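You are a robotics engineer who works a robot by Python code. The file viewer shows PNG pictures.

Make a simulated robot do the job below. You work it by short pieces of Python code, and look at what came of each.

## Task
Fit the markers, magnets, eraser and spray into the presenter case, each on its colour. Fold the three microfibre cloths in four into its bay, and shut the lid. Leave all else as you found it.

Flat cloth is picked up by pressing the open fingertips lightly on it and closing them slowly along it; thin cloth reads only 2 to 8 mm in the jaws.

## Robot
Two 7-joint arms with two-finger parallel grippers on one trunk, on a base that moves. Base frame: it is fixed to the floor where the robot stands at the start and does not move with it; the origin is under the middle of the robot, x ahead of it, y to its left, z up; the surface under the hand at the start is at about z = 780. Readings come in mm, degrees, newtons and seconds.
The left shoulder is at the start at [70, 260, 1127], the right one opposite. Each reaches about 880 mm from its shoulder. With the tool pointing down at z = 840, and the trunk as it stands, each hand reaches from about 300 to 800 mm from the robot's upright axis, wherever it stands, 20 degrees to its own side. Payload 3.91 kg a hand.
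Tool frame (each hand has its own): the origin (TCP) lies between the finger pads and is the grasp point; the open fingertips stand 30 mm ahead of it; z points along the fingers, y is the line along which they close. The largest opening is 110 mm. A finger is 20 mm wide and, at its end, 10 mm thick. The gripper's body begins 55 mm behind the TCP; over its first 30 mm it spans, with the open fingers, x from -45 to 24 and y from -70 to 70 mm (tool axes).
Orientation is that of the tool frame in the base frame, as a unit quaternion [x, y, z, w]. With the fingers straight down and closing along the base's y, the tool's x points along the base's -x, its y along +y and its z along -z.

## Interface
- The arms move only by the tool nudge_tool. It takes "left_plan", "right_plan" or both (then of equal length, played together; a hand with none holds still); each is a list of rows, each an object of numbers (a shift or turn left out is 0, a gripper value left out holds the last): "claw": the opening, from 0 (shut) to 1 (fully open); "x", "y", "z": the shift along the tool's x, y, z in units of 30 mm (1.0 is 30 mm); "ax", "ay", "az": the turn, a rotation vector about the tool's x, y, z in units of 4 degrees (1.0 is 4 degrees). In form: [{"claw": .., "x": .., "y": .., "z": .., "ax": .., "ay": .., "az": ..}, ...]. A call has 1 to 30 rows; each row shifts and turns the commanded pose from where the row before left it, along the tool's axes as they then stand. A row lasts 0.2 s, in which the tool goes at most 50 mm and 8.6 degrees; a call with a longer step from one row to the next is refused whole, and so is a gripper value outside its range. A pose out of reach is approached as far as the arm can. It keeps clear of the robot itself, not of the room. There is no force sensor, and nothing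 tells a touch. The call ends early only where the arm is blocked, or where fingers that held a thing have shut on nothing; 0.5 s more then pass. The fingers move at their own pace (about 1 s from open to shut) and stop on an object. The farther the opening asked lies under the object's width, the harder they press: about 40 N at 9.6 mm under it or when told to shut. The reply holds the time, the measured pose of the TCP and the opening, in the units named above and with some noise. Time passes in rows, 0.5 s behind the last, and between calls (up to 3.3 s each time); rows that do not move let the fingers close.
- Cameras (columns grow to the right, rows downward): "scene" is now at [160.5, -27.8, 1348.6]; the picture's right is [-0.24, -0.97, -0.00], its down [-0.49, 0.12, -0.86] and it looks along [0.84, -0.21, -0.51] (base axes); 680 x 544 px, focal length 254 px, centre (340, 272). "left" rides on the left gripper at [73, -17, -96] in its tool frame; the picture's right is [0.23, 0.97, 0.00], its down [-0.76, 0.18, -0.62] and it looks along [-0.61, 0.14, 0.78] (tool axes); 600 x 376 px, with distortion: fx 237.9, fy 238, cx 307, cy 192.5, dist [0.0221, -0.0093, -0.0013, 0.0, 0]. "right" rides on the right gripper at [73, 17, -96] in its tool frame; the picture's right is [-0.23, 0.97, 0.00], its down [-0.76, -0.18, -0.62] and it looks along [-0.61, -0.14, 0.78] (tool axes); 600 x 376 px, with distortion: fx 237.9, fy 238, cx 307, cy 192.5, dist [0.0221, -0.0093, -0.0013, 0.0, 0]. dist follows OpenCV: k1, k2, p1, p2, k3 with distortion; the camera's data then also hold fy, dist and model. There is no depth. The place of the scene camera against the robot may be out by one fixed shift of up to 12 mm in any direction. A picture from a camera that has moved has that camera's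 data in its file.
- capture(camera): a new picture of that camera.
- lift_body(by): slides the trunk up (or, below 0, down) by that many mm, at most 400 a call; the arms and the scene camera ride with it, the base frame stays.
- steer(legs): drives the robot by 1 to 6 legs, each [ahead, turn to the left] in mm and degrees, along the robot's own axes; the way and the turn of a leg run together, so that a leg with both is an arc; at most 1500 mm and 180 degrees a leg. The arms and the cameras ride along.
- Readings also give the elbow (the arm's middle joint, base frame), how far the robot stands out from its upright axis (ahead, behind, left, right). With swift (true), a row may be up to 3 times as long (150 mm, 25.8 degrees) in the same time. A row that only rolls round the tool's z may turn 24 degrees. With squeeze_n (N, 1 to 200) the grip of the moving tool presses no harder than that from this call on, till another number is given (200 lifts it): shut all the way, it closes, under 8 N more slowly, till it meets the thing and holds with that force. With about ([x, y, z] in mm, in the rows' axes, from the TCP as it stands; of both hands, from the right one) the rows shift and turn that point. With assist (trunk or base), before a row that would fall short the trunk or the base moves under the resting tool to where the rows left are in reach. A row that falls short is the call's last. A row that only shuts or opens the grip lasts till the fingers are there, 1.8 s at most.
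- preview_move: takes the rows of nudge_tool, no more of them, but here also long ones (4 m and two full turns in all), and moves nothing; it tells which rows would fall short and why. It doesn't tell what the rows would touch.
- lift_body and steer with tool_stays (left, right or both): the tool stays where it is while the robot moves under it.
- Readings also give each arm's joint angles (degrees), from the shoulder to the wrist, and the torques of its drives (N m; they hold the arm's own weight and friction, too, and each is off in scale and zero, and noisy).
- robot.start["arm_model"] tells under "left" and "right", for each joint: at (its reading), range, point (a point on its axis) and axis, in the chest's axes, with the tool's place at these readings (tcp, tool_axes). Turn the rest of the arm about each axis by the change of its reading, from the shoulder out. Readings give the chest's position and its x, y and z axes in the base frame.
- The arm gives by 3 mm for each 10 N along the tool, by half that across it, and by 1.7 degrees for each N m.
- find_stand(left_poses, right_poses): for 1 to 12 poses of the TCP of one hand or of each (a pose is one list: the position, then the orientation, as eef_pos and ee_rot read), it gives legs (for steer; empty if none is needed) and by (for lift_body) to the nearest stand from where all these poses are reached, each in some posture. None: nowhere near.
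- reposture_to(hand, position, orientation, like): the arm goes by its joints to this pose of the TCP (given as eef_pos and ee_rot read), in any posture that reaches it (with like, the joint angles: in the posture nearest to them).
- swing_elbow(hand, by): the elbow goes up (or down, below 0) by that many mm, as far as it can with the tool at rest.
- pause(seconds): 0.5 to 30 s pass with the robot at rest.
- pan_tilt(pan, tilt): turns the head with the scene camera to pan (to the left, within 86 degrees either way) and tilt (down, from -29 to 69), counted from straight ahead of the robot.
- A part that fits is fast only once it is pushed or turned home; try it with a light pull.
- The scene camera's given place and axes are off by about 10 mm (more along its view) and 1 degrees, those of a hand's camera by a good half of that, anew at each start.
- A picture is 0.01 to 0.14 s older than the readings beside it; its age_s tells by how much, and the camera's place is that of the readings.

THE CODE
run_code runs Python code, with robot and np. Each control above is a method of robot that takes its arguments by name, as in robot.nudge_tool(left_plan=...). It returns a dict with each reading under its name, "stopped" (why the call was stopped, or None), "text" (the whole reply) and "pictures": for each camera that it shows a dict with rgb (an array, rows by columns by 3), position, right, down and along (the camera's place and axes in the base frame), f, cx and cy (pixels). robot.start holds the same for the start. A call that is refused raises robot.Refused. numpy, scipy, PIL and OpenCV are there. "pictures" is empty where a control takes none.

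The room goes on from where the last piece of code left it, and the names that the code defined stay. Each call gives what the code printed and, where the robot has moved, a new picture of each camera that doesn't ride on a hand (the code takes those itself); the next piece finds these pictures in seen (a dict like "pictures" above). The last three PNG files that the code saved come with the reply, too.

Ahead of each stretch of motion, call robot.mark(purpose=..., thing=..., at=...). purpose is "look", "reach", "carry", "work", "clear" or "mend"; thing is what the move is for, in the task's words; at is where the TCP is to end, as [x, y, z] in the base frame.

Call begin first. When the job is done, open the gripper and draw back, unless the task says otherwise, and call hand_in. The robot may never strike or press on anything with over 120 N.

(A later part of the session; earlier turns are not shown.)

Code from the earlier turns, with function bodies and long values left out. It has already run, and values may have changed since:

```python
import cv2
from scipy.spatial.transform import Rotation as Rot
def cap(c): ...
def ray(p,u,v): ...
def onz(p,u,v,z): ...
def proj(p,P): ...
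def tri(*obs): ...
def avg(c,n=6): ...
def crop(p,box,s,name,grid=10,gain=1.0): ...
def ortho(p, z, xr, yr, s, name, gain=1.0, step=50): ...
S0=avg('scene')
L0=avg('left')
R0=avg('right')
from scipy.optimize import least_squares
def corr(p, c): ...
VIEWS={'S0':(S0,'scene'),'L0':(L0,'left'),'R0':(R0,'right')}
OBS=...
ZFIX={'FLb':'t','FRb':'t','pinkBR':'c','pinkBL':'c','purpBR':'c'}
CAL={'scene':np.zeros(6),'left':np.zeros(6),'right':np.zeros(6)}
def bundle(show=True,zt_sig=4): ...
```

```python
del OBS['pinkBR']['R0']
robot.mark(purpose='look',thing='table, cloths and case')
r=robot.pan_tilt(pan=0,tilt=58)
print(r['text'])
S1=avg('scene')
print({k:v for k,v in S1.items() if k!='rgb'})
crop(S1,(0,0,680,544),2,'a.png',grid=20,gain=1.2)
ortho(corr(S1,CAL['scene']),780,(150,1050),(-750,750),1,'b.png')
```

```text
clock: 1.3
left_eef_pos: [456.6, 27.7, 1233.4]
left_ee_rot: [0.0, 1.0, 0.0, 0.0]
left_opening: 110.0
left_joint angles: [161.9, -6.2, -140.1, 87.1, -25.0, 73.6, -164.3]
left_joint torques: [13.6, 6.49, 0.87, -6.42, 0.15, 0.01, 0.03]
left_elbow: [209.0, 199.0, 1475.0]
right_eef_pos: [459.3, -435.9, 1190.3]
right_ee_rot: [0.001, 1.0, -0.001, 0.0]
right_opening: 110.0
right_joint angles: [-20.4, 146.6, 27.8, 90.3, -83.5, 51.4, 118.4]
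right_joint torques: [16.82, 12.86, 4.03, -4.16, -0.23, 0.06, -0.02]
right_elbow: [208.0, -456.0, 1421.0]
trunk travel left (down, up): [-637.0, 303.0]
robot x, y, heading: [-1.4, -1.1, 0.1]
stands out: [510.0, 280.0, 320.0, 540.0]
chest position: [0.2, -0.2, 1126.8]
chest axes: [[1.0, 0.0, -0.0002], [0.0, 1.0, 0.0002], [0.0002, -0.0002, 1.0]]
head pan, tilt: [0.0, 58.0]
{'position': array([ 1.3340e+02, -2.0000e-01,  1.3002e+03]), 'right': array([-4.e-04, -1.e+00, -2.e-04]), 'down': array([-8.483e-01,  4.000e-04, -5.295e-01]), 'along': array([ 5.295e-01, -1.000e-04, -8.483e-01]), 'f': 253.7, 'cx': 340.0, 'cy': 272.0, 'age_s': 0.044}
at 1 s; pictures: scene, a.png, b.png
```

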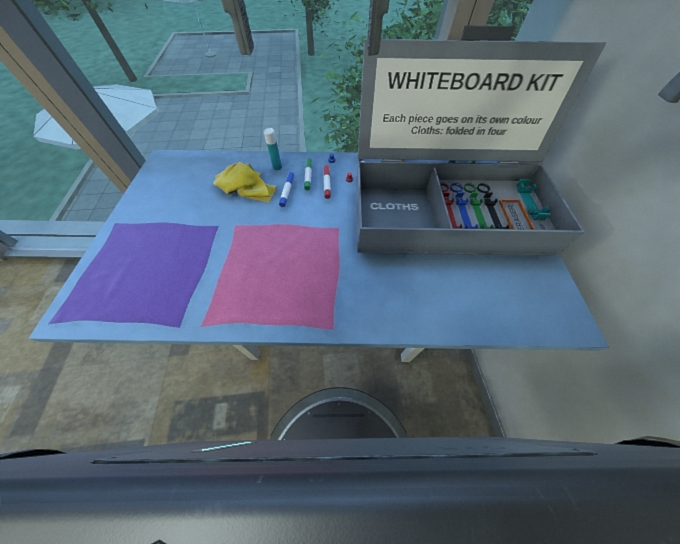

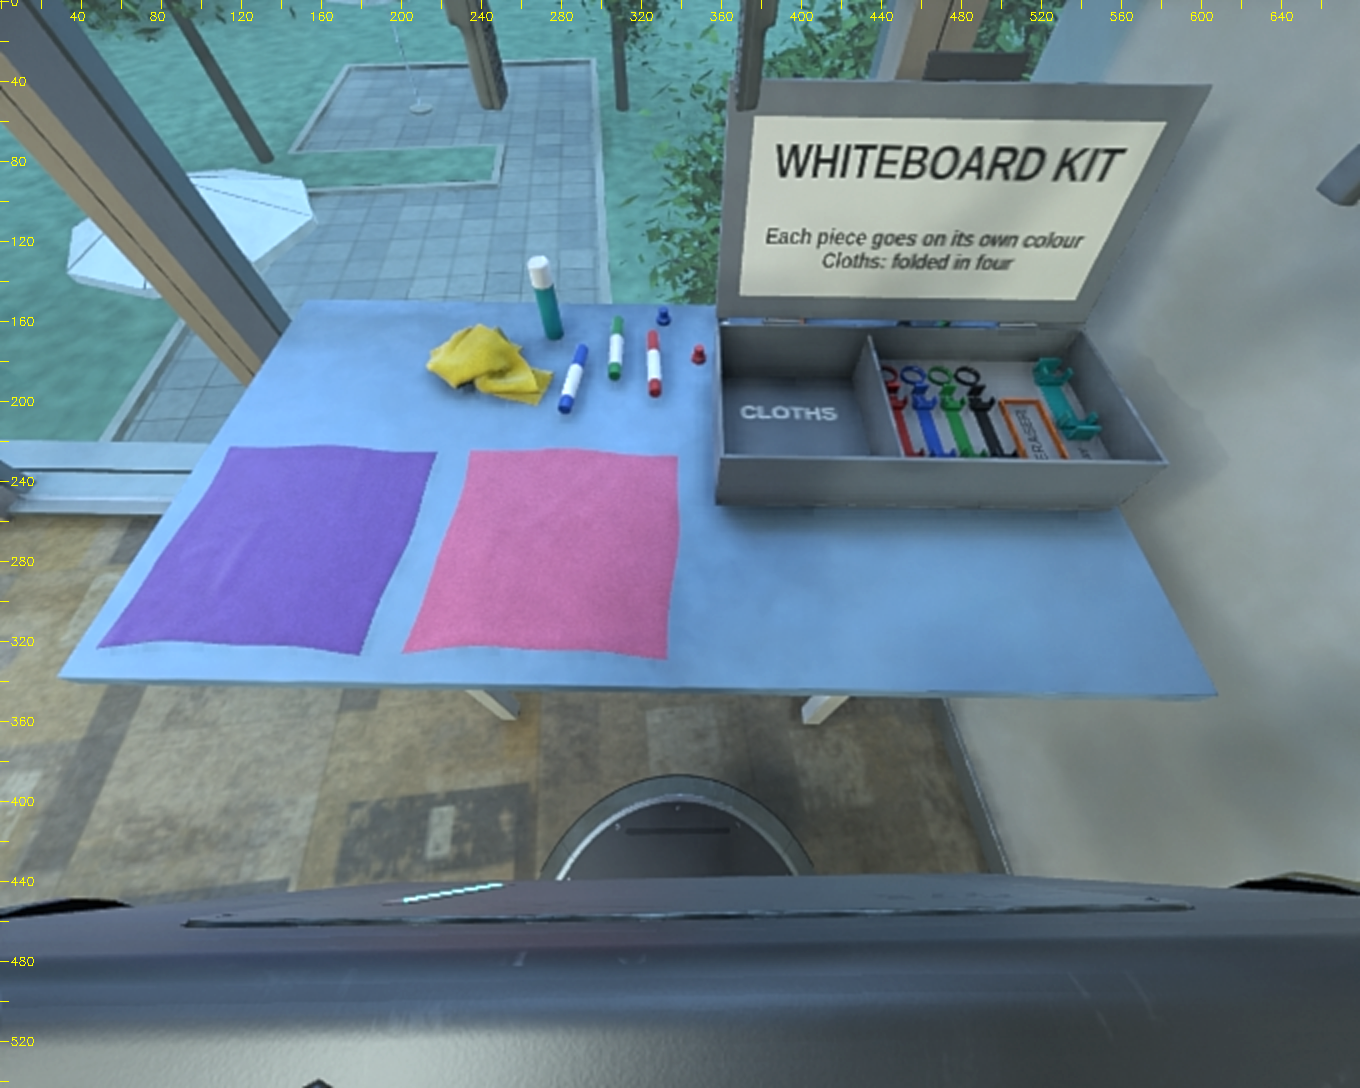

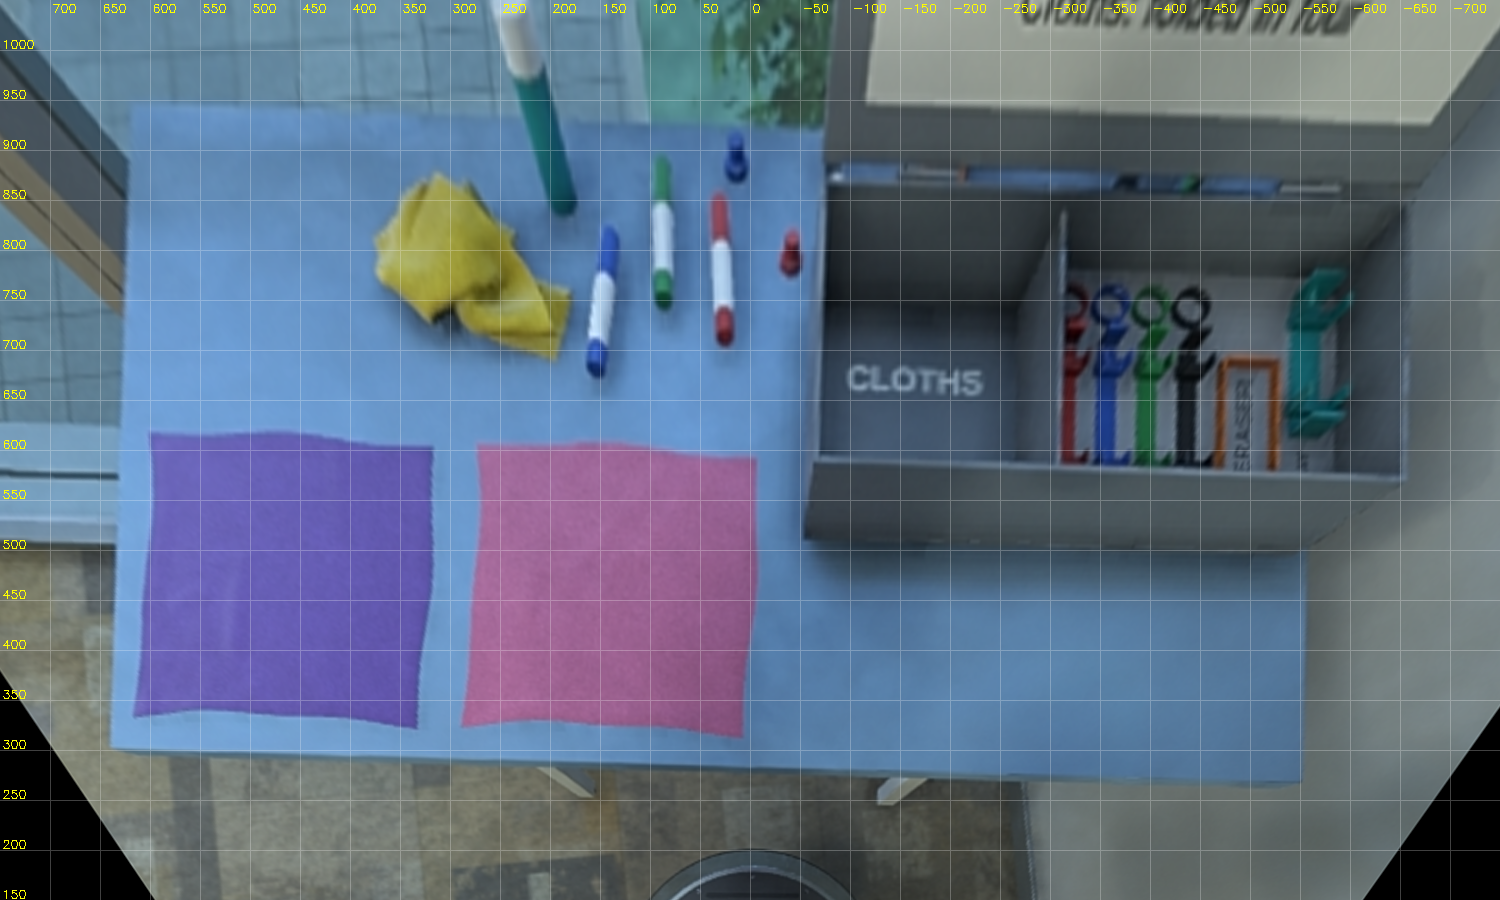

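```python
VIEWS['S1']=(S1,'scene')
Sc=corr(S1,CAL['scene'])
for uv in [(472,350),(505,437),(257,358),(405,361)]: print(uv,onz(Sc,*uv,0).round())
print('base front',[onz(Sc,340,387,z).round() for z in (50,150,250,300)])
def Rdown(yaw=0,tilt=0,roll=0):
    # tool down, closing along y; tilt>0: fingers lean forward (tips further +x); roll>0: tips toward +y; yaw about z
    R0=Rot.from_quat([0,1,0,0])
    return Rot.from_euler('z',yaw,degrees=True)*Rot.from_euler('x',roll,degrees=True)*Rot.from_euler('y',-tilt,degrees=True)*R0
def pose(p,R): return [float(v) for v in p]+[float(v) for v in R.as_quat()]
def fs(l=None,r=None):
    kw={}
    if l: kw['left_poses']=l
    if r: kw['right_poses']=r
    try:
        o=robot.find_stand(**kw); return o['text']
    except Exception as e: return repr(e)
print(Rdown(0,20).as_matrix().round(2))
for t in (0,15,30,45):
    print(t,'R mag',fs(r=[pose([865,-430,815],Rdown(0,t)),pose([865,-370,815],Rdown(0,t))]))
    print(t,'L blue mag',fs(l=[pose([892,15,815],Rdown(0,t))]))
for x in (950,1000,1050,1100):
    print(x,fs(l=[pose([x,200,815],Rdown(0,0))],r=[pose([x,-200,815],Rdown(0,0))]))
```

```text
(472, 350) [ 455. -674.    0.]
(505, 437) [  87. -712.    0.]
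(257, 358) [430. 405.   0.]
(405, 361) [ 406. -328.    0.]
base front [array([287.,  -6.,  50.]), array([275.,  -6., 150.]), array([263.,  -6., 250.]), array([258.,  -6., 300.])]
[[-0.94  0.    0.34]
 [ 0.    1.    0.  ]
 [-0.34  0.   -0.94]]
0 R mag legs: [[300.0, 0.0]]
by: 0.0
0 L blue mag legs: [[300.0, 0.0], [0.0, -15.0]]
by: 0.0
15 R mag legs: [[225.0, 0.0]]
by: -100.0
15 L blue mag legs: [[300.0, 0.0]]
by: 0.0
30 R mag legs: [[225.0, 0.0]]
by: 0.0
30 L blue mag legs: [[0.0, -26.6], [167.7, 0.0], [0.0, 11.6]]
by: 0.0
45 R mag legs: [[0.0, -26.6], [167.7, 0.0], [0.0, 26.6]]
by: 0.0
45 L blue mag legs: [[225.0, 0.0]]
by: 0.0
950 legs: [[300.0, 0.0]]
by: -100.0
1000 legs: None
by: None
1050 legs: None
by: None
1100 legs: None
by: None
at 1 s; pictures: scene
```

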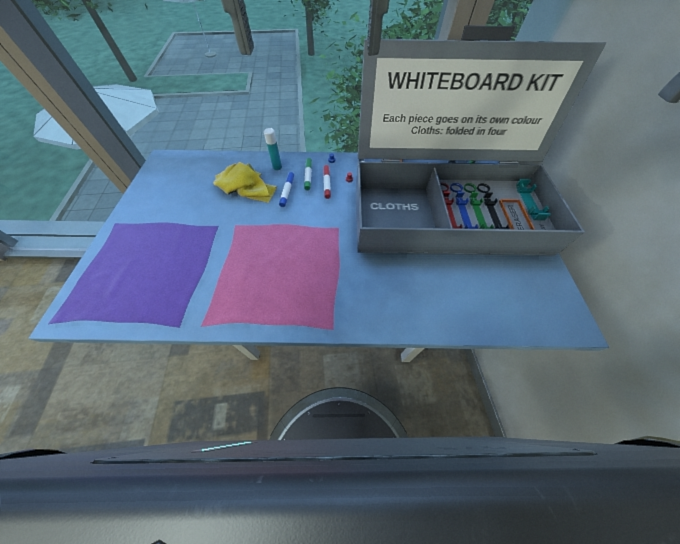

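```python
for y in (900,1000,1100,1200,1400):
    print(y,fs(l=[pose([0,y,900],Rdown(90,0))]).replace('\n',' '),'|',fs(r=[pose([0,-y,900],Rdown(-90,0))]).replace('\n',' '))
for x in (1000,1100,1200,1300):
    print(x,fs(l=[pose([x,260,1150],Rdown(0,60))]).replace('\n',' '))
AM=robot.start['arm_model']
def fk(side,q,full=False):
    m=AM[side]; R=np.eye(3); t=np.zeros(3); pts=[];ax=[]
    for i in range(7):
        p=R@np.array(m['point'][i])+t; a=R@np.array(m['axis'][i]); a/=np.linalg.norm(a)
        pts.append(p);ax.append(a)
        Ri=Rot.from_rotvec(a*np.radians(q[i]-m['at'][i])).as_matrix()
        R=Ri@R; t=Ri@(t-p)+p
    P=R@np.array(m['tcp'])+t; Rt=R@np.array(m['tool_axes']).T
    return (P,Rt,np.array(pts),np.array(ax)) if full else (P,Rt)
for s in('left','right'):
    P,Rt,pts,ax=fk(s,np.zeros(7),True); print(s,P.round(),Rt.round(2).tolist()); print(pts.round().tolist()); print(ax.round(2).tolist())
```

```text
900 legs: [[0.0, -90.0], [-150.0, 0.0], [0.0, 90.0]] by: 0.0 | legs: [[0.0, -90.0], [150.0, 0.0], [0.0, 90.0]] by: 0.0
1000 legs: [[0.0, -90.0], [-225.0, 0.0], [0.0, 90.0]] by: 0.0 | legs: [[0.0, -90.0], [225.0, 0.0], [0.0, 90.0]] by: 0.0
1100 legs: [[0.0, -90.0], [-300.0, 0.0], [0.0, 90.0]] by: 0.0 | legs: [[0.0, -90.0], [300.0, 0.0], [0.0, 90.0]] by: 0.0
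1200 legs: [[0.0, -90.0], [-450.0, 0.0], [0.0, 90.0]] by: 0.0 | legs: [[0.0, 78.7], [-382.4, 0.0], [0.0, -93.7]] by: 0.0
1400 legs: [[0.0, -90.0], [-600.0, 0.0], [0.0, 90.0]] by: 0.0 | legs: None by: None
1000 legs: [[225.0, 0.0]] by: 0.0
1100 legs: [[300.0, 0.0], [0.0, -15.0]] by: 0.0
1200 legs: [[300.0, 0.0], [0.0, -15.0]] by: 100.0
1300 legs: [[0.0, 45.0], [954.6, 0.0], [0.0, -105.0]] by: 0.0
left [  70.  260. -878.] [[-1.0, -0.0, 0.0], [-0.0, 1.0, -0.0], [-0.0, -0.0, -1.0]]
[[70.0, 188.0, 0.0], [70.0, 260.0, -0.0], [70.0, 260.0, -114.0], [101.0, 260.0, -379.0], [70.0, 260.0, -611.0], [70.0, 260.0, -688.0], [70.0, 260.0, -743.0]]
[[0.0, -1.0, 0.0], [1.0, 0.0, 0.0], [-0.0, 0.0, 1.0], [0.0, -1.0, 0.0], [1.0, 0.0, 0.0], [0.0, -1.0, 0.0], [-0.0, 0.0, 1.0]]
right [  70. -260. -878.] [[-1.0, 0.0, 0.0], [0.0, 1.0, -0.0], [-0.0, -0.0, -1.0]]
[[70.0, -188.0, 0.0], [70.0, -260.0, 0.0], [70.0, -260.0, -113.0], [101.0, -260.0, -378.0], [70.0, -260.0, -611.0], [70.0, -260.0, -688.0], [70.0, -260.0, -743.0]]
[[0.0, -1.0, 0.0], [-1.0, 0.0, -0.0], [0.0, -0.0, -1.0], [-0.0, -1.0, 0.0], [-1.0, 0.0, -0.0], [-0.0, -1.0, 0.0], [0.0, -0.0, -1.0]]
at 1 s; pictures: scene
```

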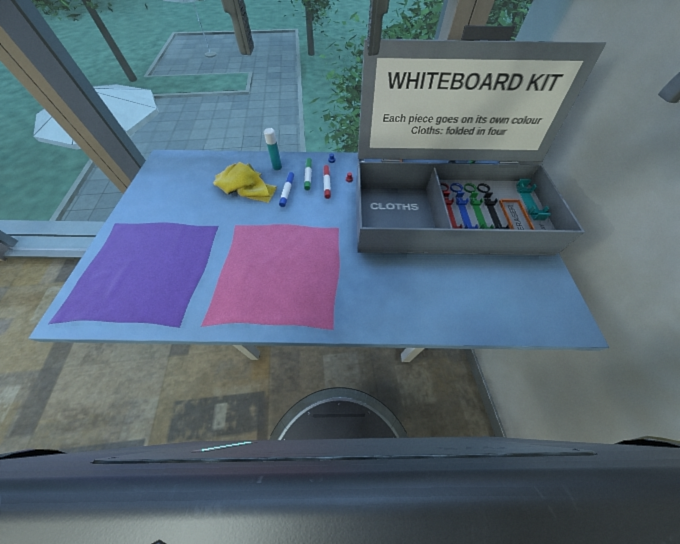

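```python
from scipy.spatial.transform import Slerp
ST={}
def upd(r):
    for k,v in r.items():
        if k not in('pictures','text'): ST[k]=v
    return r
upd(robot.start)
def cur(s): return np.array(ST[s+'_eef_pos'],float),Rot.from_quat(ST[s+'_ee_rot'])
def chestT(stand=None):
    if stand is None: return np.array(ST['chest position'],float),np.array(ST['chest axes'],float).T
    x,y,h,z=stand; return np.array([x,y,z],float),Rot.from_euler('z',h,degrees=True).as_matrix()
def fkq(side,q):
    m=AM[side]; R=np.eye(3); t=np.zeros(3); pts=np.zeros((7,3));ax=np.zeros((7,3))
    for i in range(7):
        p=R@m['point'][i]+t; a=R@m['axis'][i]; a=a/np.linalg.norm(a); pts[i]=p;ax[i]=a
        Ri=cv2.Rodrigues(a*np.radians(q[i]-m['at'][i]))[0]
        R=Ri@R; t=Ri@(t-p)+p
    return R@m['tcp']+t,R@np.array(m['tool_axes']).T,pts,ax
def ik(side,p,R,q0,stand=None,it=80,null=0.15):
    c,Rc=chestT(stand); pt=Rc.T@(np.array(p,float)-c); Rt=Rc.T@R.as_matrix()
    rg=np.array(AM[side]['range']); mid=rg.mean(1); half=(rg[:,1]-rg[:,0])/2; q=np.array(q0,float)
    for k in range(it):
        P,Rr,pts,ax=fkq(side,q)
        e=np.r_[pt-P,200*Rot.from_matrix(Rt@Rr.T).as_rotvec()]
        J=np.r_[np.cross(ax,P-pts).T,200*ax.T]
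        u=(q-mid)/half
        W=np.diag(1/(1+3*u**8))
        Jp=W@J.T@np.linalg.inv(J@W@J.T+np.eye(6)*150)
        dq=Jp@e
        if k<it-15: dq+=(np.eye(7)-Jp@J)@(-null*u**3)
        dq=np.degrees(dq); dq*=min(1,15/(np.abs(dq).max()+1e-9))
        q=np.clip(q+dq,rg[:,0]+1,rg[:,1]-1)
    P,Rr,pts,ax=fkq(side,q)
    err=np.linalg.norm(np.r_[pt-P,200*Rot.from_matrix(Rt@Rr.T).as_rotvec()])
    return q,err,(Rc@pts[3]+c)
QN={'left':[70,40,-70,80,-40,0,-60],'right':[70,40,70,80,40,0,60]}
def ikbest(side,p,R,stand=None):
    best=None
    for s5 in (1,-1):
      for j7 in(-100,0,100):
        q0=np.array(QN[side],float); q0[4]*=s5; q0[6]=j7
        q,e,el=ik(side,p,R,q0,stand,it=60)
        rg=np.array(AM[side]['range']); mg=np.minimum(q-rg[:,0],rg[:,1]-q).min()
        sc=e*10-min(mg,25)
        if best is None or sc<best[0]: best=(sc,q,e,el,mg)
    return best[1:]
def Rax(z,y):
    z=np.array(z,float);z/=np.linalg.norm(z);y=np.array(y,float);y-=z*(y@z);y/=np.linalg.norm(y)
    return Rot.from_matrix(np.c_[np.cross(y,z),y,z])
tests=[('right','magG',(865,-430,812),Rdown(0,20)),('right','magK',(865,-370,812),Rdown(0,20)),('right','markK',(845,-85,812),Rdown(0,0)),
('right','eraser',(845,-170,815),Rdown(0,0)),('right','laneK',(615,-410,850),Rdown()),('right','laneR',(615,-295,850),Rdown()),('right','ringK',(700,-413,845),Rdown(0,20)),
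('right','spraySlot',(665,-525,850),Rdown()),('right','markG',(815,90,812),Rdown()),('right','markB',(750,150,812),Rdown(-8)),('right','stage',(430,-450,812),Rdown()),
('left','magR',(793,-29,812),Rdown(-90,20)),('left','magB',(885,22,812),Rdown(-45,20)),('left','ringR',(700,-297,845),Rdown(-10,20)),('left','ringB',(700,-336,845),Rdown(-10,20)),
('left','laneR',(615,-295,850),Rdown()),('left','laneB',(615,-335,850),Rdown()),('left','laneG',(615,-373,850),Rdown()),('left','markR',(780,30,812),Rdown())]
for stand in [(240,0,0,1127),(260,0,-15,1127)]:
    print(stand)
    for s,n,p,R in tests:
        q,e,el,mg=ikbest(s,p,R,stand); print(' ',s,n,q.round().astype(int).tolist(),'err',round(e,1),'elbow',el.round().tolist(),'margin',round(mg))
print('window',[onz(Sc,*uv,0).round().tolist() for uv in[(10,257),(80,258)]])
```

```text
(240, 0, 0, 1127)
  right magG [81, 51, -87, 81, -67, -14, 117] err 0.0 elbow [567.0, -536.0, 1087.0] margin 17
  right magK [83, 46, -91, 86, -68, -17, 127] err 0.0 elbow [591.0, -513.0, 1092.0] margin 16
  right markK [42, -11, -16, 78, 5, -114, 15] err 32.6 elbow [579.0, -178.0, 872.0] margin 1
  right eraser [109, -22, 146, 80, 44, 24, -146] err 41.2 elbow [656.0, -134.0, 1219.0] margin 1
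  right laneK [-47, 129, 18, 130, -47, 0, 152] err 0.0 elbow [510.0, -547.0, 1276.0] margin 14
  right laneR [120, -22, 141, 137, 44, -5, 171] err 0.3 elbow [631.0, -136.0, 1288.0] margin 1
  right ringK [-50, 128, 19, 125, -36, -17, 146] err 0.0 elbow [512.0, -554.0, 1258.0] margin 16
  right spraySlot [-44, 123, 12, 107, -49, 12, 129] err 0.0 elbow [480.0, -573.0, 1259.0] margin 22
  right markG [48, -22, -32, 59, 24, -112, 17] err 40.7 elbow [582.0, -103.0, 914.0] margin 1
  right markB [43, -22, -43, 65, 27, -114, 32] err 82.8 elbow [560.0, -99.0, 891.0] margin 1
  right stage [113, 29, 125, 143, 45, -24, 109] err 52.6 elbow [610.0, -465.0, 1237.0] margin 1
  left magR [87, 6, -99, 78, -61, 5, 73] err 0.0 elbow [689.0, 270.0, 1103.0] margin 23
  left magB [84, 7, -93, 67, -65, -9, 102] err 0.0 elbow [687.0, 277.0, 1087.0] margin 19
  left ringR [43, -22, -57, 64, 8, -105, 48] err 211.6 elbow [553.0, 94.0, 887.0] margin 1
  left ringB [44, -22, -55, 57, 2, -103, 54] err 274.4 elbow [561.0, 95.0, 895.0] margin 1
  left laneR [102, -22, -109, 57, -70, 22, -166] err 234.3 elbow [645.0, 91.0, 1185.0] margin 1
  left laneB [105, -22, -116, 53, -64, 29, -162] err 292.0 elbow [642.0, 93.0, 1201.0] margin 1
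  left laneG [108, -22, -122, 51, -56, 36, -156] err 344.2 elbow [640.0, 94.0, 1215.0] margin 1
  left markR [91, 2, -104, 78, -77, 4, 167] err 0.0 elbow [689.0, 241.0, 1129.0] margin 5
(260, 0, -15, 1127)
  right magG [82, 28, -87, 66, -67, -13, 109] err 0.0 elbow [554.0, -506.0, 1082.0] margin 17
  right magK [83, 24, -90, 71, -68, -15, 118] err 0.0 elbow [571.0, -484.0, 1085.0] margin 16
  right markK [48, -22, -31, 59, 23, -113, 0] err 19.2 elbow [566.0, -189.0, 917.0] margin 1
  right eraser [46, -16, -24, 68, 15, -114, 0] err 11.7 elbow [560.0, -227.0, 898.0] margin 1
  right laneK [-61, 144, 39, 121, -51, 5, 151] err 0.0 elbow [485.0, -544.0, 1261.0] margin 3
  right laneR [-65, 146, 57, 128, -59, 1, 171] err 62.7 elbow [505.0, -532.0, 1250.0] margin 1
  right ringK [93, 47, -102, 115, -68, -17, 140] err 0.0 elbow [462.0, -590.0, 1137.0] margin 16
  right spraySlot [113, -8, 133, 99, 48, 17, 166] err 0.0 elbow [612.0, -335.0, 1255.0] margin 6
  right markG [74, -22, -146, 3, 51, 84, -108] err 202.4 elbow [615.0, -201.0, 1009.0] margin 1
  right markB [60, -22, -146, 3, 83, 114, -57] err 277.4 elbow [576.0, -190.0, 931.0] margin 1
  right stage [-51, 132, 5, 143, -35, -21, 141] err 15.9 elbow [398.0, -596.0, 1263.0] margin 1
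  left magR [86, 28, -98, 103, -61, -5, 88] err 0.0 elbow [769.0, 292.0, 1100.0] margin 23
  left magB [85, 31, -96, 95, -65, -15, 120] err 0.0 elbow [765.0, 311.0, 1097.0] margin 19
  left ringR [45, -22, -59, 75, 23, -112, 45] err 38.3 elbow [594.0, 8.0, 895.0] margin 1
  left ringB [46, -22, -55, 66, 15, -107, 50] err 109.0 elbow [600.0, 7.0, 902.0] margin 1
  left laneR [98, -22, -105, 65, -75, 14, -158] err 84.8 elbow [677.0, -18.0, 1167.0] margin 1
  left laneB [99, -22, -109, 55, -74, 20, -161] err 153.2 elbow [677.0, -17.0, 1171.0] margin 1
  left laneG [103, -22, -119, 51, -64, 31, -157] err 216.6 elbow [676.0, -15.0, 1189.0] margin 1
  left markR [105, 18, -126, 106, -56, 5, -169] err 0.0 elbow [767.0, 229.0, 1205.0] margin 3
window [[1061.0, 2037.0, 0.0], [1048.0, 1597.0, 0.0]]
at 1 s; pictures: none, as the robot has not moved
```

```python
def ikbest(side,p,R,stand=None):
    best=None
    for j7 in(-120,0,120):
        q0=np.array([80,25,-90,80,-60,0,j7],float)
        q,e,el=ik(side,p,R,q0,stand,it=50)
        rg=np.array(AM[side]['range']); mg=np.minimum(q-rg[:,0],rg[:,1]-q).min()
        sc=e*10-min(mg,25)
        if best is None or sc<best[0]: best=(sc,q,e,el,mg)
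    return best[1:]
for stand in [(270,0,0,1200),(270,0,10,1200),(270,0,-30,1200)]:
    print(stand)
    for s,n,p,R in tests:
        q,e,el,mg=ikbest(s,p,R,stand); print(' ',s,n,q.round().astype(int).tolist(),'err',round(e,1),'elbow',el.round().tolist(),'margin',round(mg))
```

```text
(270, 0, 0, 1200)
  right magG [66, 53, -77, 83, -62, -22, 112] err 0.0 elbow [572.0, -544.0, 1103.0] margin 22
  right magK [68, 48, -80, 88, -65, -26, 121] err 0.0 elbow [597.0, -521.0, 1101.0] margin 19
  right markK [82, 6, -102, 67, -75, -2, 151] err 0.0 elbow [715.0, -269.0, 1141.0] margin 9
  right eraser [84, 18, -104, 75, -73, -2, 148] err 0.0 elbow [707.0, -345.0, 1151.0] margin 11
  right laneK [89, 69, -110, 130, -74, -14, 149] err 0.0 elbow [503.0, -603.0, 1186.0] margin 10
  right laneR [96, 45, -124, 137, -65, -18, 171] err 20.2 elbow [627.0, -508.0, 1215.0] margin 1
  right ringK [68, 71, -86, 124, -65, -31, 136] err 0.0 elbow [482.0, -608.0, 1144.0] margin 19
  right spraySlot [85, 76, -101, 106, -74, -6, 119] err 0.0 elbow [462.0, -619.0, 1183.0] margin 10
  right markG [78, -22, -98, 34, -79, -4, 146] err 5.1 elbow [671.0, -90.0, 1125.0] margin 1
  right markB [74, -22, -91, 40, -83, -14, 164] err 57.3 elbow [666.0, -89.0, 1108.0] margin 1
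  right stage [23, 95, -73, 143, -50, -35, 126] err 1.3 elbow [348.0, -640.0, 1205.0] margin 1
  left magR [77, 7, -96, 79, -61, -5, 69] err 0.0 elbow [708.0, 275.0, 1109.0] margin 23
  left magB [73, 9, -87, 69, -64, -20, 98] err 0.0 elbow [703.0, 287.0, 1091.0] margin 20
  left ringR [36, -22, -59, 61, -9, -97, 66] err 186.1 elbow [554.0, 94.0, 934.0] margin 1
  left ringB [38, -22, -60, 54, -9, -95, 67] err 253.5 elbow [564.0, 94.0, 943.0] margin 1
  left laneR [72, -22, -86, 44, -83, -23, 171] err 247.5 elbow [663.0, 90.0, 1095.0] margin 1
  left laneB [84, -22, -107, 48, -77, 6, -171] err 310.8 elbow [677.0, 91.0, 1158.0] margin 1
  left laneG [87, -22, -113, 45, -73, 13, -168] err 366.9 elbow [679.0, 92.0, 1169.0] margin 1
  left markR [81, 3, -101, 79, -77, -7, 167] err 0.0 elbow [714.0, 247.0, 1134.0] margin 5
(270, 0, 10, 1200)
  right magG [57, 69, -72, 93, -59, -22, 116] err 0.0 elbow [583.0, -557.0, 1119.0] margin 25
  right magK [61, 64, -76, 98, -63, -27, 126] err 0.0 elbow [611.0, -535.0, 1111.0] margin 21
  right markK [82, 22, -101, 83, -75, -6, 161] err 0.0 elbow [756.0, -291.0, 1142.0] margin 9
  right eraser [83, 33, -103, 90, -73, -6, 156] err 0.0 elbow [740.0, -366.0, 1152.0] margin 11
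  right laneK [65, 86, -87, 136, -76, -16, 148] err 0.0 elbow [501.0, -604.0, 1178.0] margin 8
  right laneR [104, 54, -141, 143, -58, -25, 171] err 25.2 elbow [668.0, -494.0, 1235.0] margin 1
  right ringK [45, 87, -69, 130, -57, -32, 134] err 0.0 elbow [491.0, -607.0, 1172.0] margin 14
  right spraySlot [44, 93, -66, 111, -69, -6, 118] err 0.0 elbow [466.0, -615.0, 1201.0] margin 15
  right markG [79, -4, -97, 60, -79, -7, 164] err 0.0 elbow [737.0, -125.0, 1125.0] margin 5
  right markB [93, -17, -127, 72, -55, 14, -160] err 0.0 elbow [711.0, -52.0, 1201.0] margin 6
  right stage [9, 105, -92, 142, -8, -37, 104] err 0.0 elbow [438.0, -614.0, 1266.0] margin 2
  left magR [76, -8, -96, 63, -63, -1, 59] err 0.0 elbow [661.0, 251.0, 1107.0] margin 15
  left magB [72, -7, -84, 49, -63, -17, 84] err 0.0 elbow [657.0, 252.0, 1091.0] margin 16
  left ringR [33, -22, -66, 58, -8, -96, 61] err 273.9 elbow [516.0, 137.0, 922.0] margin 1
  left ringB [34, -22, -66, 53, -7, -95, 62] err 337.5 elbow [520.0, 138.0, 925.0] margin 1
  left laneR [70, -22, -90, 46, -83, -22, 171] err 326.5 elbow [638.0, 156.0, 1086.0] margin 1
  left laneB [82, -22, -105, 50, -80, 1, -171] err 387.5 elbow [653.0, 160.0, 1143.0] margin 1
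  left laneG [83, -22, -107, 47, -79, 4, -171] err 438.3 elbow [654.0, 160.0, 1148.0] margin 1
  left markR [81, -12, -102, 63, -77, -4, 155] err 0.0 elbow [665.0, 226.0, 1134.0] margin 7
(270, 0, -30, 1200)
  right magG [68, -3, -43, 22, -56, -41, 52] err 0.0 elbow [531.0, -403.0, 1080.0] margin 20
  right magK [68, -4, -59, 31, -62, -35, 73] err 0.0 elbow [535.0, -390.0, 1077.0] margin 19
  right markK [54, -22, -24, 28, -30, -89, 42] err 191.0 elbow [535.0, -276.0, 1020.0] margin 1
  right eraser [85, -22, -146, 28, -45, 46, 147] err 133.7 elbow [575.0, -294.0, 1145.0] margin 1
  right laneK [92, 24, -111, 101, -70, -2, 136] err 0.0 elbow [446.0, -549.0, 1200.0] margin 14
  right laneR [91, 11, -110, 107, -70, -5, 155] err 0.0 elbow [506.0, -485.0, 1197.0] margin 14
  right ringK [79, 27, -94, 95, -65, -22, 123] err 0.0 elbow [427.0, -557.0, 1133.0] margin 19
  right spraySlot [90, 25, -111, 73, -70, 6, 109] err 0.0 elbow [443.0, -552.0, 1192.0] margin 14
  right markG [40, -22, -38, 39, -18, -99, 46] err 346.1 elbow [489.0, -243.0, 954.0] margin 1
  right markB [89, -22, -129, 52, -58, 21, -171] err 379.3 elbow [578.0, -288.0, 1176.0] margin 1
  right stage [84, 49, -113, 128, -70, -20, 136] err 0.0 elbow [297.0, -625.0, 1160.0] margin 14
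  left magR [69, 49, -90, 114, -60, -19, 87] err 0.0 elbow [813.0, 292.0, 1103.0] margin 24
  left magB [67, 53, -85, 107, -63, -28, 120] err 0.0 elbow [805.0, 319.0, 1105.0] margin 21
  left ringR [95, -16, -121, 81, -68, -8, -152] err 0.0 elbow [703.0, -101.0, 1212.0] margin 7
  left ringB [37, -16, -44, 79, -11, -107, 76] err 0.0 elbow [598.0, -33.0, 926.0] margin 7
  left laneR [94, -16, -115, 83, -64, 7, -141] err 0.0 elbow [706.0, -99.0, 1213.0] margin 7
  left laneB [93, -21, -116, 70, -65, 12, -147] err 0.0 elbow [675.0, -123.0, 1206.0] margin 2
  left laneG [89, -22, -113, 53, -71, 13, -157] err 56.9 elbow [671.0, -125.0, 1183.0] margin 1
  left markR [90, 40, -118, 117, -64, -13, -166] err 0.0 elbow [838.0, 231.0, 1183.0] margin 6
at 1 s; pictures: none, as the robot has not moved
```

```python
import time
RG=np.array(AM['left']['range'])
def rx(a): c,s=np.cos(a),np.sin(a);o=np.ones_like(a);z=0*a;return np.stack([np.stack([o,z,z],-1),np.stack([z,c,-s],-1),np.stack([z,s,c],-1)],-2)
def ry(a): c,s=np.cos(a),np.sin(a);o=np.ones_like(a);z=0*a;return np.stack([np.stack([c,z,s],-1),np.stack([z,o,z],-1),np.stack([-s,z,c],-1)],-2)
def rz(a): c,s=np.cos(a),np.sin(a);o=np.ones_like(a);z=0*a;return np.stack([np.stack([c,-s,z],-1),np.stack([s,c,z],-1),np.stack([z,z,o],-1)],-2)
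T0=np.diag([-1.,1,-1]);MM=np.diag([1.,-1,1]);SH=np.array([69.8,260.2,0]);UA=np.array([31.,0,-378.5]);FA=np.array([-31.,0,-232.5])
_q7=np.radians(np.arange(-171,172,2.));_q6=np.radians(np.arange(-114,115,4.))
_q4=np.radians(np.linspace(2,150,400));_v=-(np.einsum('nij,j->ni',ry(_q4),UA)+FA);_d=np.linalg.norm(_v,axis=1)
_k=np.argmax(_d);_q4,_v,_d=_q4[_k:][::-1],_v[_k:][::-1],_d[_k:][::-1]
def manifold(side,p,R,stand=None):
    c,Rc=chestT(stand); pt=Rc.T@(np.array(p,float)-c); Rt=Rc.T@R.as_matrix()
    if side=='right': pt=MM@pt;Rt=MM@Rt@MM
    R7=Rt@T0; W6=pt+190*R7[:,2]
    R6=R7@rz(-_q7)
    def f(R6,q6):
        R5=R6@ry(q6); W5=W6+77*R5[...,2]; v=SH-W5; d=np.linalg.norm(v,axis=-1)
        return (v*R5[...,0]).sum(-1)-np.interp(d,_d,_v[:,0]),R5,W5,v,d
    F=f(R6[:,None],_q6[None,:])[0]
    i,j=np.nonzero(F[:,:-1]*F[:,1:]<0)
    q6=_q6[j]+(_q6[1]-_q6[0])*F[i,j]/(F[i,j]-F[i,j+1]);q7=_q7[i]
    i2,j2=np.nonzero(F[:-1]*F[1:]<0)
    q7=np.r_[q7,_q7[i2]+(_q7[1]-_q7[0])*F[i2,j2]/(F[i2,j2]-F[i2+1,j2])];q6=np.r_[q6,_q6[j2]]
    if len(q6)==0: return np.zeros((0,7)),np.zeros((0,3)),np.zeros((0,3)),np.zeros(0)
    _,R5,W5,v,d=f(R7@rz(-q7),q6)
    q4=np.interp(d,_d,_q4); v5=np.einsum('nji,nj->ni',R5,v); vz=np.interp(d,_d,_v[:,2])
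    q5=np.arctan2(v5[:,1]*np.sign(vz),v5[:,2]*np.sign(vz))
    R4=R5@rx(-q5); R3=R4@ry(q4)
    E=W5-np.einsum('nij,j->ni',R4,FA)
    q2=np.arcsin(np.clip(-R3[:,1,2],-1,1)); q1=-np.arctan2(R3[:,0,2],R3[:,2,2]); q3=np.arctan2(R3[:,1,0],R3[:,1,1])
    Q=np.degrees(np.c_[q1,q2,q3,q4,q5,q6,q7]); Q2=Q.copy(); Q2[:,0]+=180;Q2[:,1]=180-Q2[:,1];Q2[:,2]+=180
    Q=np.r_[Q,Q2];Q=(Q+180)%360-180;E=np.r_[E,E];W5=np.r_[W5,W5];ok=np.r_[(d<_d[-1])&(d>_d[0]),(d<_d[-1])&(d>_d[0])]
    mg=np.minimum(Q-RG[:,0],RG[:,1]-Q).min(1); ok&=mg>0
    if side=='right': E=E@MM;W5=W5@MM
    return Q[ok],E[ok]@Rc.T+c,W5[ok]@Rc.T+c,mg[ok]
t=time.time()
Q,E,W,mg=manifold('right',(865,-430,812),Rdown(0,20),(270,0,0,1200));print(time.time()-t,len(Q))
k=np.argmax(mg);print(Q[k].round(),E[k].round(),mg[k],fkq('right',Q[k])[0]+[270,0,1200])
def wallgap(E): return E[...,1]-(-712+0.103*(E[...,0]-87))
def best(side,p,R,stand=None,gap=110):
    Q,E,W,mg=manifold(side,p,R,stand)
    ok=(wallgap(E)>gap)&(E[:,2]>960)&(Q[:,1]<85) if len(Q) else []
    if not np.any(ok): return None
    k=np.argmax(np.where(ok,mg,-1)); return Q[k],E[k],mg[k]
def table(tests,stands):
    print(' '*16+' '.join(f'{s[0]},{s[1]},{s[2]},{s[3]}'.rjust(16) for s in stands))
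    for s,n,p,R in tests:
        o=[]
        for st in stands:
            b=best(s,p,R,st); o.append(('-' if b is None else f'{b[2]:.0f} j3={b[0][2]:.0f}').rjust(16))
        print((s[0]+' '+n).ljust(16)+' '.join(o))
table(tests,[(280,0,0,1200),(280,0,0,1300),(280,0,0,1380),(280,0,15,1300),(280,0,-30,1300),(200,0,0,1200),(200,0,0,1300),(150,0,0,1300)])
```

```text
0.008788585662841797 111
[  82.   52. -107.   86.  -50.  -14.  121.] [ 591. -542. 1157.] 34.27776793773435 [ 864.90608955 -429.85552189  811.93352927]
                    280,0,0,1200     280,0,0,1300     280,0,0,1380    280,0,15,1300   280,0,-30,1300     200,0,0,1200     200,0,0,1300     150,0,0,1300
r magG                36 j3=-111       44 j3=-103        51 j3=-95        51 j3=-95        14 j3=-12       35 j3=-112       43 j3=-104         30 j3=19
r magK                34 j3=-113       42 j3=-105        49 j3=-96        47 j3=-95        15 j3=-35       34 j3=-113       42 j3=-103          35 j3=0
r markK               15 j3=-110       23 j3=-114        21 j3=-45       16 j3=-101                -       16 j3=-125        15 j3=-20                -
r eraser              18 j3=-113       25 j3=-117       30 j3=-117       20 j3=-102                -       22 j3=-123        24 j3=-20                -
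r laneK                        -        11 j3=136         12 j3=30        17 j3=129       26 j3=-120         7 j3=137       22 j3=-125       28 j3=-119
r laneR                        -        8 j3=-111       23 j3=-105         7 j3=122       23 j3=-120        6 j3=-118       17 j3=-112       21 j3=-111
r ringK                12 j3=121        12 j3=-23        41 j3=-45         14 j3=19       38 j3=-109         5 j3=138        25 j3=-59       41 j3=-103
r spraySlot            18 j3=129        11 j3=134         14 j3=39        19 j3=128       27 j3=-120         9 j3=137          5 j3=32       29 j3=-117
r markG                 3 j3=-94         2 j3=-32                -        12 j3=-28                -                -                -                -
r markB                        -                -                -       10 j3=-131                -                -                -                -
r stage                 0 j3=140          10 j3=9        31 j3=-14          4 j3=39         4 j3=143         7 j3=140        17 j3=130        18 j3=129
l magR                30 j3=-104        28 j3=-95        23 j3=-88        3 j3=-103       41 j3=-100        23 j3=-98       16 j3=-112           5 j3=5
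l magB                31 j3=-107        29 j3=-85        23 j3=-76         3 j3=-39       43 j3=-100        22 j3=-94        14 j3=-27                -
l ringR                        -                -                -                -        15 j3=-56                -                -                -
l ringB                        -                -                -                -         9 j3=-52                -                -                -
l laneR                        -                -                -                -        8 j3=-102                -                -                -
l laneB                        -                -                -                -         1 j3=-99                -                -                -
l laneG                        -                -                -                -                -                -                -                -
l markR                 4 j3=-97       14 j3=-103       20 j3=-100         3 j3=-50        3 j3=-140       15 j3=-115        14 j3=-32        10 j3=-23
at 1 s; pictures: none, as the robot has not moved
```

```python
tests2=[t for t in tests if t[1] not in('markG','markB')]+[('left','markG',(815,90,812),Rdown()),('left','markB',(750,150,812),Rdown(-8)),
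('left','lidOpen',(805,-60,1045),Rax((0,-1,-.0),(-1,0,.27))),('left','lidShut',(570,-60,900),Rax((0,-1,0),(-.2,0,-1))),
('right','markR',(780,30,812),Rdown()),('right','markG',(815,90,812),Rdown()),('right','markB',(750,150,812),Rdown(-8)),('right','spray',(843,186,850),Rdown(30,45))]
table(tests2,[(280,0,0,1350),(280,0,10,1350),(280,0,20,1350),(280,0,30,1350),(280,0,-20,1350),(280,0,-30,1350),(280,0,-40,1350),(280,0,-50,1350)])
print(fs(l=[pose((615,-373,850),Rdown()),pose((780,30,812),Rdown()),pose((700,-336,845),Rdown(-10,20)),pose((885,22,812),Rdown(-45,20))]))
print(fs(l=[pose((665,-525,850),Rdown()),pose((885,22,812),Rdown(-45,20))]))
print(fs(r=[pose((615,-373,850),Rdown()),pose((750,150,812),Rdown()),pose((885,150,812),Rdown())]))
```

```text
280,0,0,1350    280,0,10,1350    280,0,20,1350    280,0,30,1350   280,0,-20,1350   280,0,-30,1350   280,0,-40,1350   280,0,-50,1350
r magG                 49 j3=-98        52 j3=-92        59 j3=-81        57 j3=-48        28 j3=-21                -                -                -
r magK                 47 j3=-98        50 j3=-93        55 j3=-86        52 j3=-33        30 j3=-72                -                -                -
r markK               22 j3=-108       24 j3=-106        20 j3=-95        18 j3=-81                -                -                -                -
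r eraser              29 j3=-116       27 j3=-109        25 j3=-99        24 j3=-84         2 j3=-22                -                -                -
r laneK                  6 j3=30        11 j3=131         12 j3=13          8 j3=33       27 j3=-115       28 j3=-119       27 j3=-120       16 j3=-105
r laneR               18 j3=-103       17 j3=-100        17 j3=-95        15 j3=-11       23 j3=-120       26 j3=-121       20 j3=-117       11 j3=-101
r ringK                31 j3=-36         34 j3=-7         28 j3=23         21 j3=45       42 j3=-105       41 j3=-106        33 j3=-92        18 j3=-78
r spraySlot              9 j3=39        11 j3=134        13 j3=134        22 j3=125       31 j3=-116       29 j3=-118        24 j3=-26                -
r stage                 25 j3=-1         13 j3=28        14 j3=131       32 j3=-102         14 j3=25        14 j3=-78       30 j3=-117       28 j3=-119
l magR                 25 j3=-88         7 j3=-99                -                -       43 j3=-104       45 j3=-102        42 j3=-74        37 j3=-38
l magB                 26 j3=-81         7 j3=-39                -                -       45 j3=-100        48 j3=-96        48 j3=-75        43 j3=-24
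l ringR                        -                -                -                -         5 j3=-60        15 j3=-53        22 j3=-42       20 j3=-127
l ringB                        -                -                -                -                -         9 j3=-55        19 j3=-48       21 j3=-126
l laneR                        -                -                -                -                -        7 j3=-106       18 j3=-113       25 j3=-119
l laneB                        -                -                -                -                -         1 j3=-47       13 j3=-106       23 j3=-119
l laneG                        -                -                -                -                -                -         7 j3=-58       20 j3=-114
l markR               20 j3=-106         8 j3=-48                -                -         15 j3=-9          14 j3=2         13 j3=17        15 j3=132
l markG               25 j3=-112        12 j3=-43                -                -        17 j3=-93        15 j3=-80        15 j3=-60        20 j3=123
l markB               25 j3=-113       26 j3=-116        14 j3=-94         3 j3=-39        20 j3=-94        20 j3=-84        23 j3=-53        29 j3=-21
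l lidOpen              46 j3=-90        32 j3=-92        17 j3=-95                -        44 j3=-34         37 j3=-6         32 j3=15         28 j3=34
l lidShut              49 j3=-80        42 j3=-90        33 j3=-93        24 j3=-96        42 j3=-25        39 j3=-10        37 j3=-88        37 j3=-77
r markR                12 j3=-59        15 j3=-99        17 j3=-16         15 j3=-6                -                -                -                -
r markG                 0 j3=-33        14 j3=-45        19 j3=-13         18 j3=-9                -                -                -                -
r markB                        -         8 j3=-47        14 j3=-23        18 j3=-20                -                -                -                -
r spray                10 j3=-87        23 j3=-88        35 j3=-89        47 j3=-89                -                -                -                -
legs: [[0.0, -45.0], [212.1, 0.0], [0.0, 15.0]]
by: 0.0
legs: [[0.0, -45.0], [212.1, 0.0], [0.0, -15.0]]
by: 0.0
legs: [[0.0, 14.0], [309.2, 0.0], [0.0, 1.0]]
by: 0.0
at 1 s; pictures: scene
```

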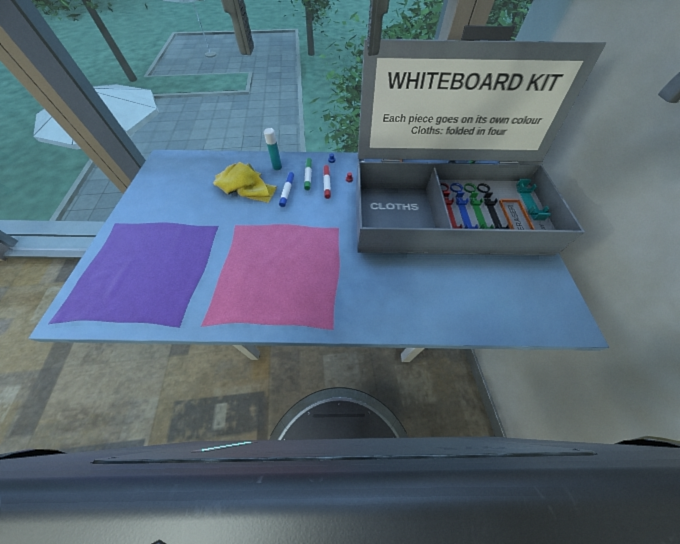

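```python
T1=[('left','magR',(793,-29,812),Rdown(-90,20)),('left','magB',(885,22,812),Rdown(-60,20)),('left','ringR',(700,-297,845),Rdown(-10,20)),('left','ringB',(700,-336,845),Rdown(-10,20)),
('left','laneR',(615,-295,850),Rdown()),('left','laneG',(615,-373,850),Rdown()),('left','laneGup',(615,-373,940),Rdown()),('left','markR',(780,30,812),Rdown()),('left','markG',(815,90,812),Rdown()),('left','markB',(750,150,812),Rdown(-8))]
out=[]
for xy in [(250,0),(250,-50),(200,-90),(220,-60)]:
  for h in(-25,-32,-40,-47):
    for z in(1250,1320,1390):
        st=(*xy,h,z); m=[]
        for s,n,p,R in T1:
            b=best(s,p,R,st); m.append(-1 if b is None else round(b[2]))
        out.append((min(m),st,m))
for o in sorted(out,reverse=True)[:22]: print(o)
```

```text
(21, (250, -50, -47, 1390), [48, 57, 28, 31, 26, 21, 24, 23, 31, 41])
(21, (220, -60, -47, 1390), [53, 63, 30, 33, 23, 21, 26, 25, 33, 43])
(20, (220, -60, -47, 1320), [40, 51, 20, 20, 26, 26, 25, 21, 24, 34])
(20, (200, -90, -47, 1390), [56, 66, 31, 32, 22, 20, 26, 30, 36, 45])
(19, (200, -90, -47, 1320), [44, 55, 21, 19, 24, 25, 25, 21, 29, 31])
(18, (250, -50, -47, 1320), [36, 45, 18, 20, 25, 24, 25, 20, 21, 29])
(18, (220, -60, -40, 1320), [44, 53, 19, 20, 26, 19, 20, 18, 23, 31])
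(18, (200, -90, -40, 1320), [47, 53, 18, 19, 25, 22, 24, 21, 27, 35])
(17, (200, -90, -40, 1390), [57, 59, 34, 33, 19, 17, 23, 27, 35, 43])
(17, (200, -90, -40, 1250), [37, 47, 18, 20, 24, 25, 25, 17, 19, 21])
(16, (250, 0, -47, 1320), [38, 46, 19, 20, 26, 19, 20, 16, 23, 23])
(15, (250, 0, -47, 1390), [50, 58, 31, 28, 24, 15, 19, 21, 26, 35])
(15, (220, -60, -40, 1390), [55, 59, 32, 29, 21, 15, 20, 24, 31, 39])
(15, (220, -60, -40, 1250), [34, 44, 18, 19, 25, 21, 21, 16, 15, 22])
(15, (200, -90, -32, 1250), [41, 44, 18, 15, 25, 16, 17, 15, 19, 24])
(14, (250, -50, -40, 1320), [39, 48, 20, 19, 24, 17, 18, 14, 21, 28])
(13, (250, -50, -40, 1390), [51, 60, 30, 27, 23, 13, 17, 21, 29, 38])
(13, (250, -50, -40, 1250), [29, 39, 19, 19, 24, 17, 18, 15, 13, 17])
(13, (200, -90, -32, 1390), [51, 54, 31, 26, 16, 13, 14, 27, 33, 40])
(13, (200, -90, -32, 1320), [46, 49, 21, 23, 21, 13, 16, 18, 26, 33])
(11, (220, -60, -32, 1250), [39, 42, 18, 14, 21, 11, 12, 11, 18, 19])
(11, (220, -60, -47, 1250), [30, 41, 16, 18, 21, 23, 24, 13, 15, 11])
at 1 s; pictures: none, as the robot has not moved
```

```python
T2=[('right','magG',(865,-430,812),Rdown(0,20)),('right','markK',(845,-85,812),Rdown()),('right','markKup',(845,-85,930),Rdown()),('right','eraser',(850,-170,815),Rdown()),('right','laneK',(615,-410,850),Rdown()),('right','laneKup',(615,-410,930),Rdown()),('right','erSlot',(600,-465,850),Rdown()),
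('right','ringK',(700,-413,845),Rdown(0,20)),('right','spraySlot',(665,-525,850),Rdown()),('right','stage',(440,-400,812),Rdown()),('right','spray',(843,186,850),Rdown(30,45)),
('left','lidOpen',(805,-60,1045),Rax((0,-1,-.0),(-1,0,.27))),('left','lidShut',(570,-60,900),Rax((0,-1,0),(-.2,0,-1)))]
out=[]
for xy in [(250,0),(250,-50),(220,-60),(230,-30)]:
  for h in(-5,2,10,18):
    for z in(1320,1390,1425):
        st=(*xy,h,z); m=[]
        for s,n,p,R in T2:
            b=best(s,p,R,st); m.append(-1 if b is None else round(b[2]))
        out.append((min(m),st,m))
for o in sorted(out,reverse=True)[:22]: print(o)
```

```text
(13, (250, 0, 10, 1390), [55, 31, 19, 32, 19, 13, 16, 44, 16, 28, 18, 25, 37])
(11, (250, 0, 10, 1320), [48, 23, 13, 27, 11, 11, 17, 25, 11, 17, 23, 30, 42])
(11, (250, -50, 18, 1390), [57, 29, 14, 31, 14, 11, 14, 38, 15, 19, 20, 17, 35])
(10, (250, 0, 18, 1390), [59, 31, 15, 32, 28, 14, 24, 41, 21, 29, 29, 10, 30])
(10, (230, -30, 18, 1320), [50, 22, 11, 25, 11, 10, 16, 19, 12, 12, 28, 18, 37])
(9, (250, 0, 18, 1320), [53, 20, 9, 25, 14, 13, 18, 30, 15, 10, 34, 18, 35])
(9, (250, 0, 10, 1425), [49, 28, 22, 35, 45, 9, 27, 50, 29, 36, 12, 21, 34])
(8, (250, -50, 18, 1425), [60, 32, 17, 35, 20, 9, 19, 44, 21, 25, 14, 8, 32])
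(7, (230, -30, 10, 1390), [53, 25, 21, 32, 14, 7, 14, 40, 16, 29, 8, 25, 39])
(6, (250, 0, 2, 1320), [46, 23, 17, 28, 6, 13, 12, 22, 7, 11, 12, 42, 47])
(6, (230, -30, 10, 1320), [47, 25, 15, 27, 6, 13, 13, 14, 9, 13, 17, 31, 44])
(5, (250, -50, 10, 1390), [53, 24, 18, 31, 14, 7, 14, 36, 15, 27, 5, 31, 43])
(4, (250, 0, 2, 1390), [48, 19, 23, 28, 22, 7, 14, 47, 17, 31, 4, 38, 44])
(2, (250, 0, -5, 1320), [44, 13, 16, 21, 5, 7, 8, 22, 6, 12, 2, 52, 46])
(1, (250, -50, 2, 1320), [44, 16, 17, 27, 1, 7, 8, 7, 5, 14, 1, 48, 47])
(1, (230, -30, 2, 1320), [45, 17, 19, 26, 1, 7, 7, 12, 5, 12, 4, 44, 49])
(1, (220, -60, 10, 1320), [46, 23, 16, 27, 1, 9, 9, 9, 7, 14, 9, 33, 46])
(-1, (250, 0, 18, 1425), [57, 34, 19, 36, 43, 13, 34, 47, 53, 36, 25, -1, 26])
(-1, (250, 0, 2, 1425), [38, 13, 23, 24, 41, 5, 23, 54, 28, 38, -1, 34, 41])
(-1, (250, 0, -5, 1425), [24, -1, 13, -1, 37, 14, 23, 55, 39, 40, -1, 45, 46])
(-1, (250, 0, -5, 1390), [37, -1, 14, 17, 34, 8, 14, 50, 20, 29, -1, 48, 49])
(-1, (250, -50, 18, 1320), [37, 19, 7, 22, 13, 8, 15, 14, 13, -1, 25, 24, 41])
at 1 s; pictures: none, as the robot has not moved
```

```python
def W(st,p,R):
    Rz=Rot.from_euler('z',st[2],degrees=True); return pose(Rz.apply(p)+[st[0],st[1],0],Rz*R)
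for st in [(225,0,-45),(300,0,-45),(300,0,-30),(300,75,-45)]:
    l=[W(st,(860,260,1127),Rdown(0,90)),W(st,(70,1050,1127),Rdown(90,90)),W(st,(630,820,1127),Rdown(45,90))]
    r_=[W(st,(860,-260,1127),Rdown(0,90)),W(st,(70,-1050,1127),Rdown(-90,90))]
    print(st,fs(l=l,r=r_).replace('\n',' '))

def gen(p0,R0,c0,wps,blend=2.0):
    """wps: dicts p,R,c,v(mm/row),w(deg/row),n(min rows). Returns poses per row (smooth)."""
    P=[np.array(p0,float)];Rs=[R0];C=[c0];T=[0.]
    for w in wps:
        p=np.array(w.get('p',P[-1]),float);R=w.get('R',Rs[-1]);c=w.get('c',C[-1])
        d=max(np.linalg.norm(p-P[-1])/w.get('v',44),np.degrees((Rs[-1].inv()*R).magnitude())/w.get('w',7.8),w.get('n',0),1e-3)
        P.append(p);Rs.append(R);C.append(c);T.append(T[-1]+d)
    T=np.array(T);P=np.array(P);tot=T[-1]+blend;N=int(np.ceil(tot-1e-6))
    sl=Slerp(T,Rot.concatenate(Rs));out=[]
    for k in range(1,N+1):
        ts=np.clip(k*tot/N-np.linspace(0,blend,21),0,T[-1])
        p=np.array([np.interp(ts,T,P[:,i]).mean() for i in range(3)])
        out.append((p,sl(ts).mean(),float(np.interp(ts[0],T,C))))
    return out
def torows(p0,R0,poses):
    rows=[];p,R=np.array(p0,float),R0
    for q,Q,c in poses:
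        d=R.inv().apply(q-p)/30;w=np.degrees((R.inv()*Q).as_rotvec())/4
        rows.append(dict(x=float(d[0]),y=float(d[1]),z=float(d[2]),ax=float(w[0]),ay=float(w[1]),az=float(w[2]),claw=float(np.clip(c/110,0,1))))
        p,R=q,Q
    return rows
CLAW={'left':110.,'right':110.}
def plan(left=None,right=None,blend=2.0):
    kw={};G={}
    for s,w in(('left',left),('right',right)):
        if w is not None: G[s]=gen(*cur(s),CLAW[s],w,blend)
    n=max(len(g) for g in G.values())
    for s,g in G.items():
        g+= [g[-1]]*(n-len(g)); kw[s+'_plan']=torows(*cur(s),g)
    return kw,G
def show(sides=('left','right')):
    for s in sides:
        p,R=cur(s);m=R.as_matrix()
        print(s,'p',p.round(1).tolist(),'z',m[:,2].round(3).tolist(),'y',m[:,1].round(3).tolist(),'open',ST[s+'_opening'],'\n   q',ST[s+'_joint angles'],'el',ST[s+'_elbow'],'\n   tq',ST[s+'_joint torques'])
    print('t',ST['clock'],'base',ST['robot x, y, heading'],'chest',ST['chest position'],'stopped',ST.get('stopped'))
def pv(left=None,right=None,blend=2.0):
    kw,G=plan(left,right,blend); print('rows',len(next(iter(kw.values()))))
    try: print(robot.preview_move(**kw)['text'])
    except Exception as e: print('ERR',e)
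def go(left=None,right=None,blend=2.0,quiet=False,**opt):
    kw,G=plan(left,right,blend); n=len(next(iter(kw.values())))
    for i in range(0,n,30):
        r=upd(robot.nudge_tool(**{k:v[i:i+30] for k,v in kw.items()},**opt))
        if r['stopped']: print('STOPPED',r['stopped']); break
    for s,g in G.items():
        CLAW[s]=g[-1][2]; p,R=cur(s)
        print(s,'rows',n,'miss',(p-g[-1][0]).round(1).tolist(),round(np.degrees((R.inv()*g[-1][1]).magnitude()),2))
    if not quiet: show(tuple(G))
    return r
pv(right=[dict(p=(400,-300,1020),R=Rdown(0,0))])
pv(right=[dict(p=(400,-330,1050),R=Rdown(20,0))])
pv(left=[dict(p=(480,250,1000),R=Rdown(0,0))])
```

```text
(225, 0, -45) legs: None by: None
(300, 0, -45) legs: None by: None
(300, 0, -30) legs: None by: None
(300, 75, -45) legs: None by: None
rows 8
every row is in reach
rows 7
every row is in reach
rows 10
left hand would fall short: row 6, 7, 8, 9 (row 6: joint 3, 7 at its end (1 is at the shoulder); short by 31.0 mm and 0.0 degrees; another posture of the arm reaches the last pose; with assist the robot looks for a place from which the rows are in reach)
at 1 s; pictures: scene
```

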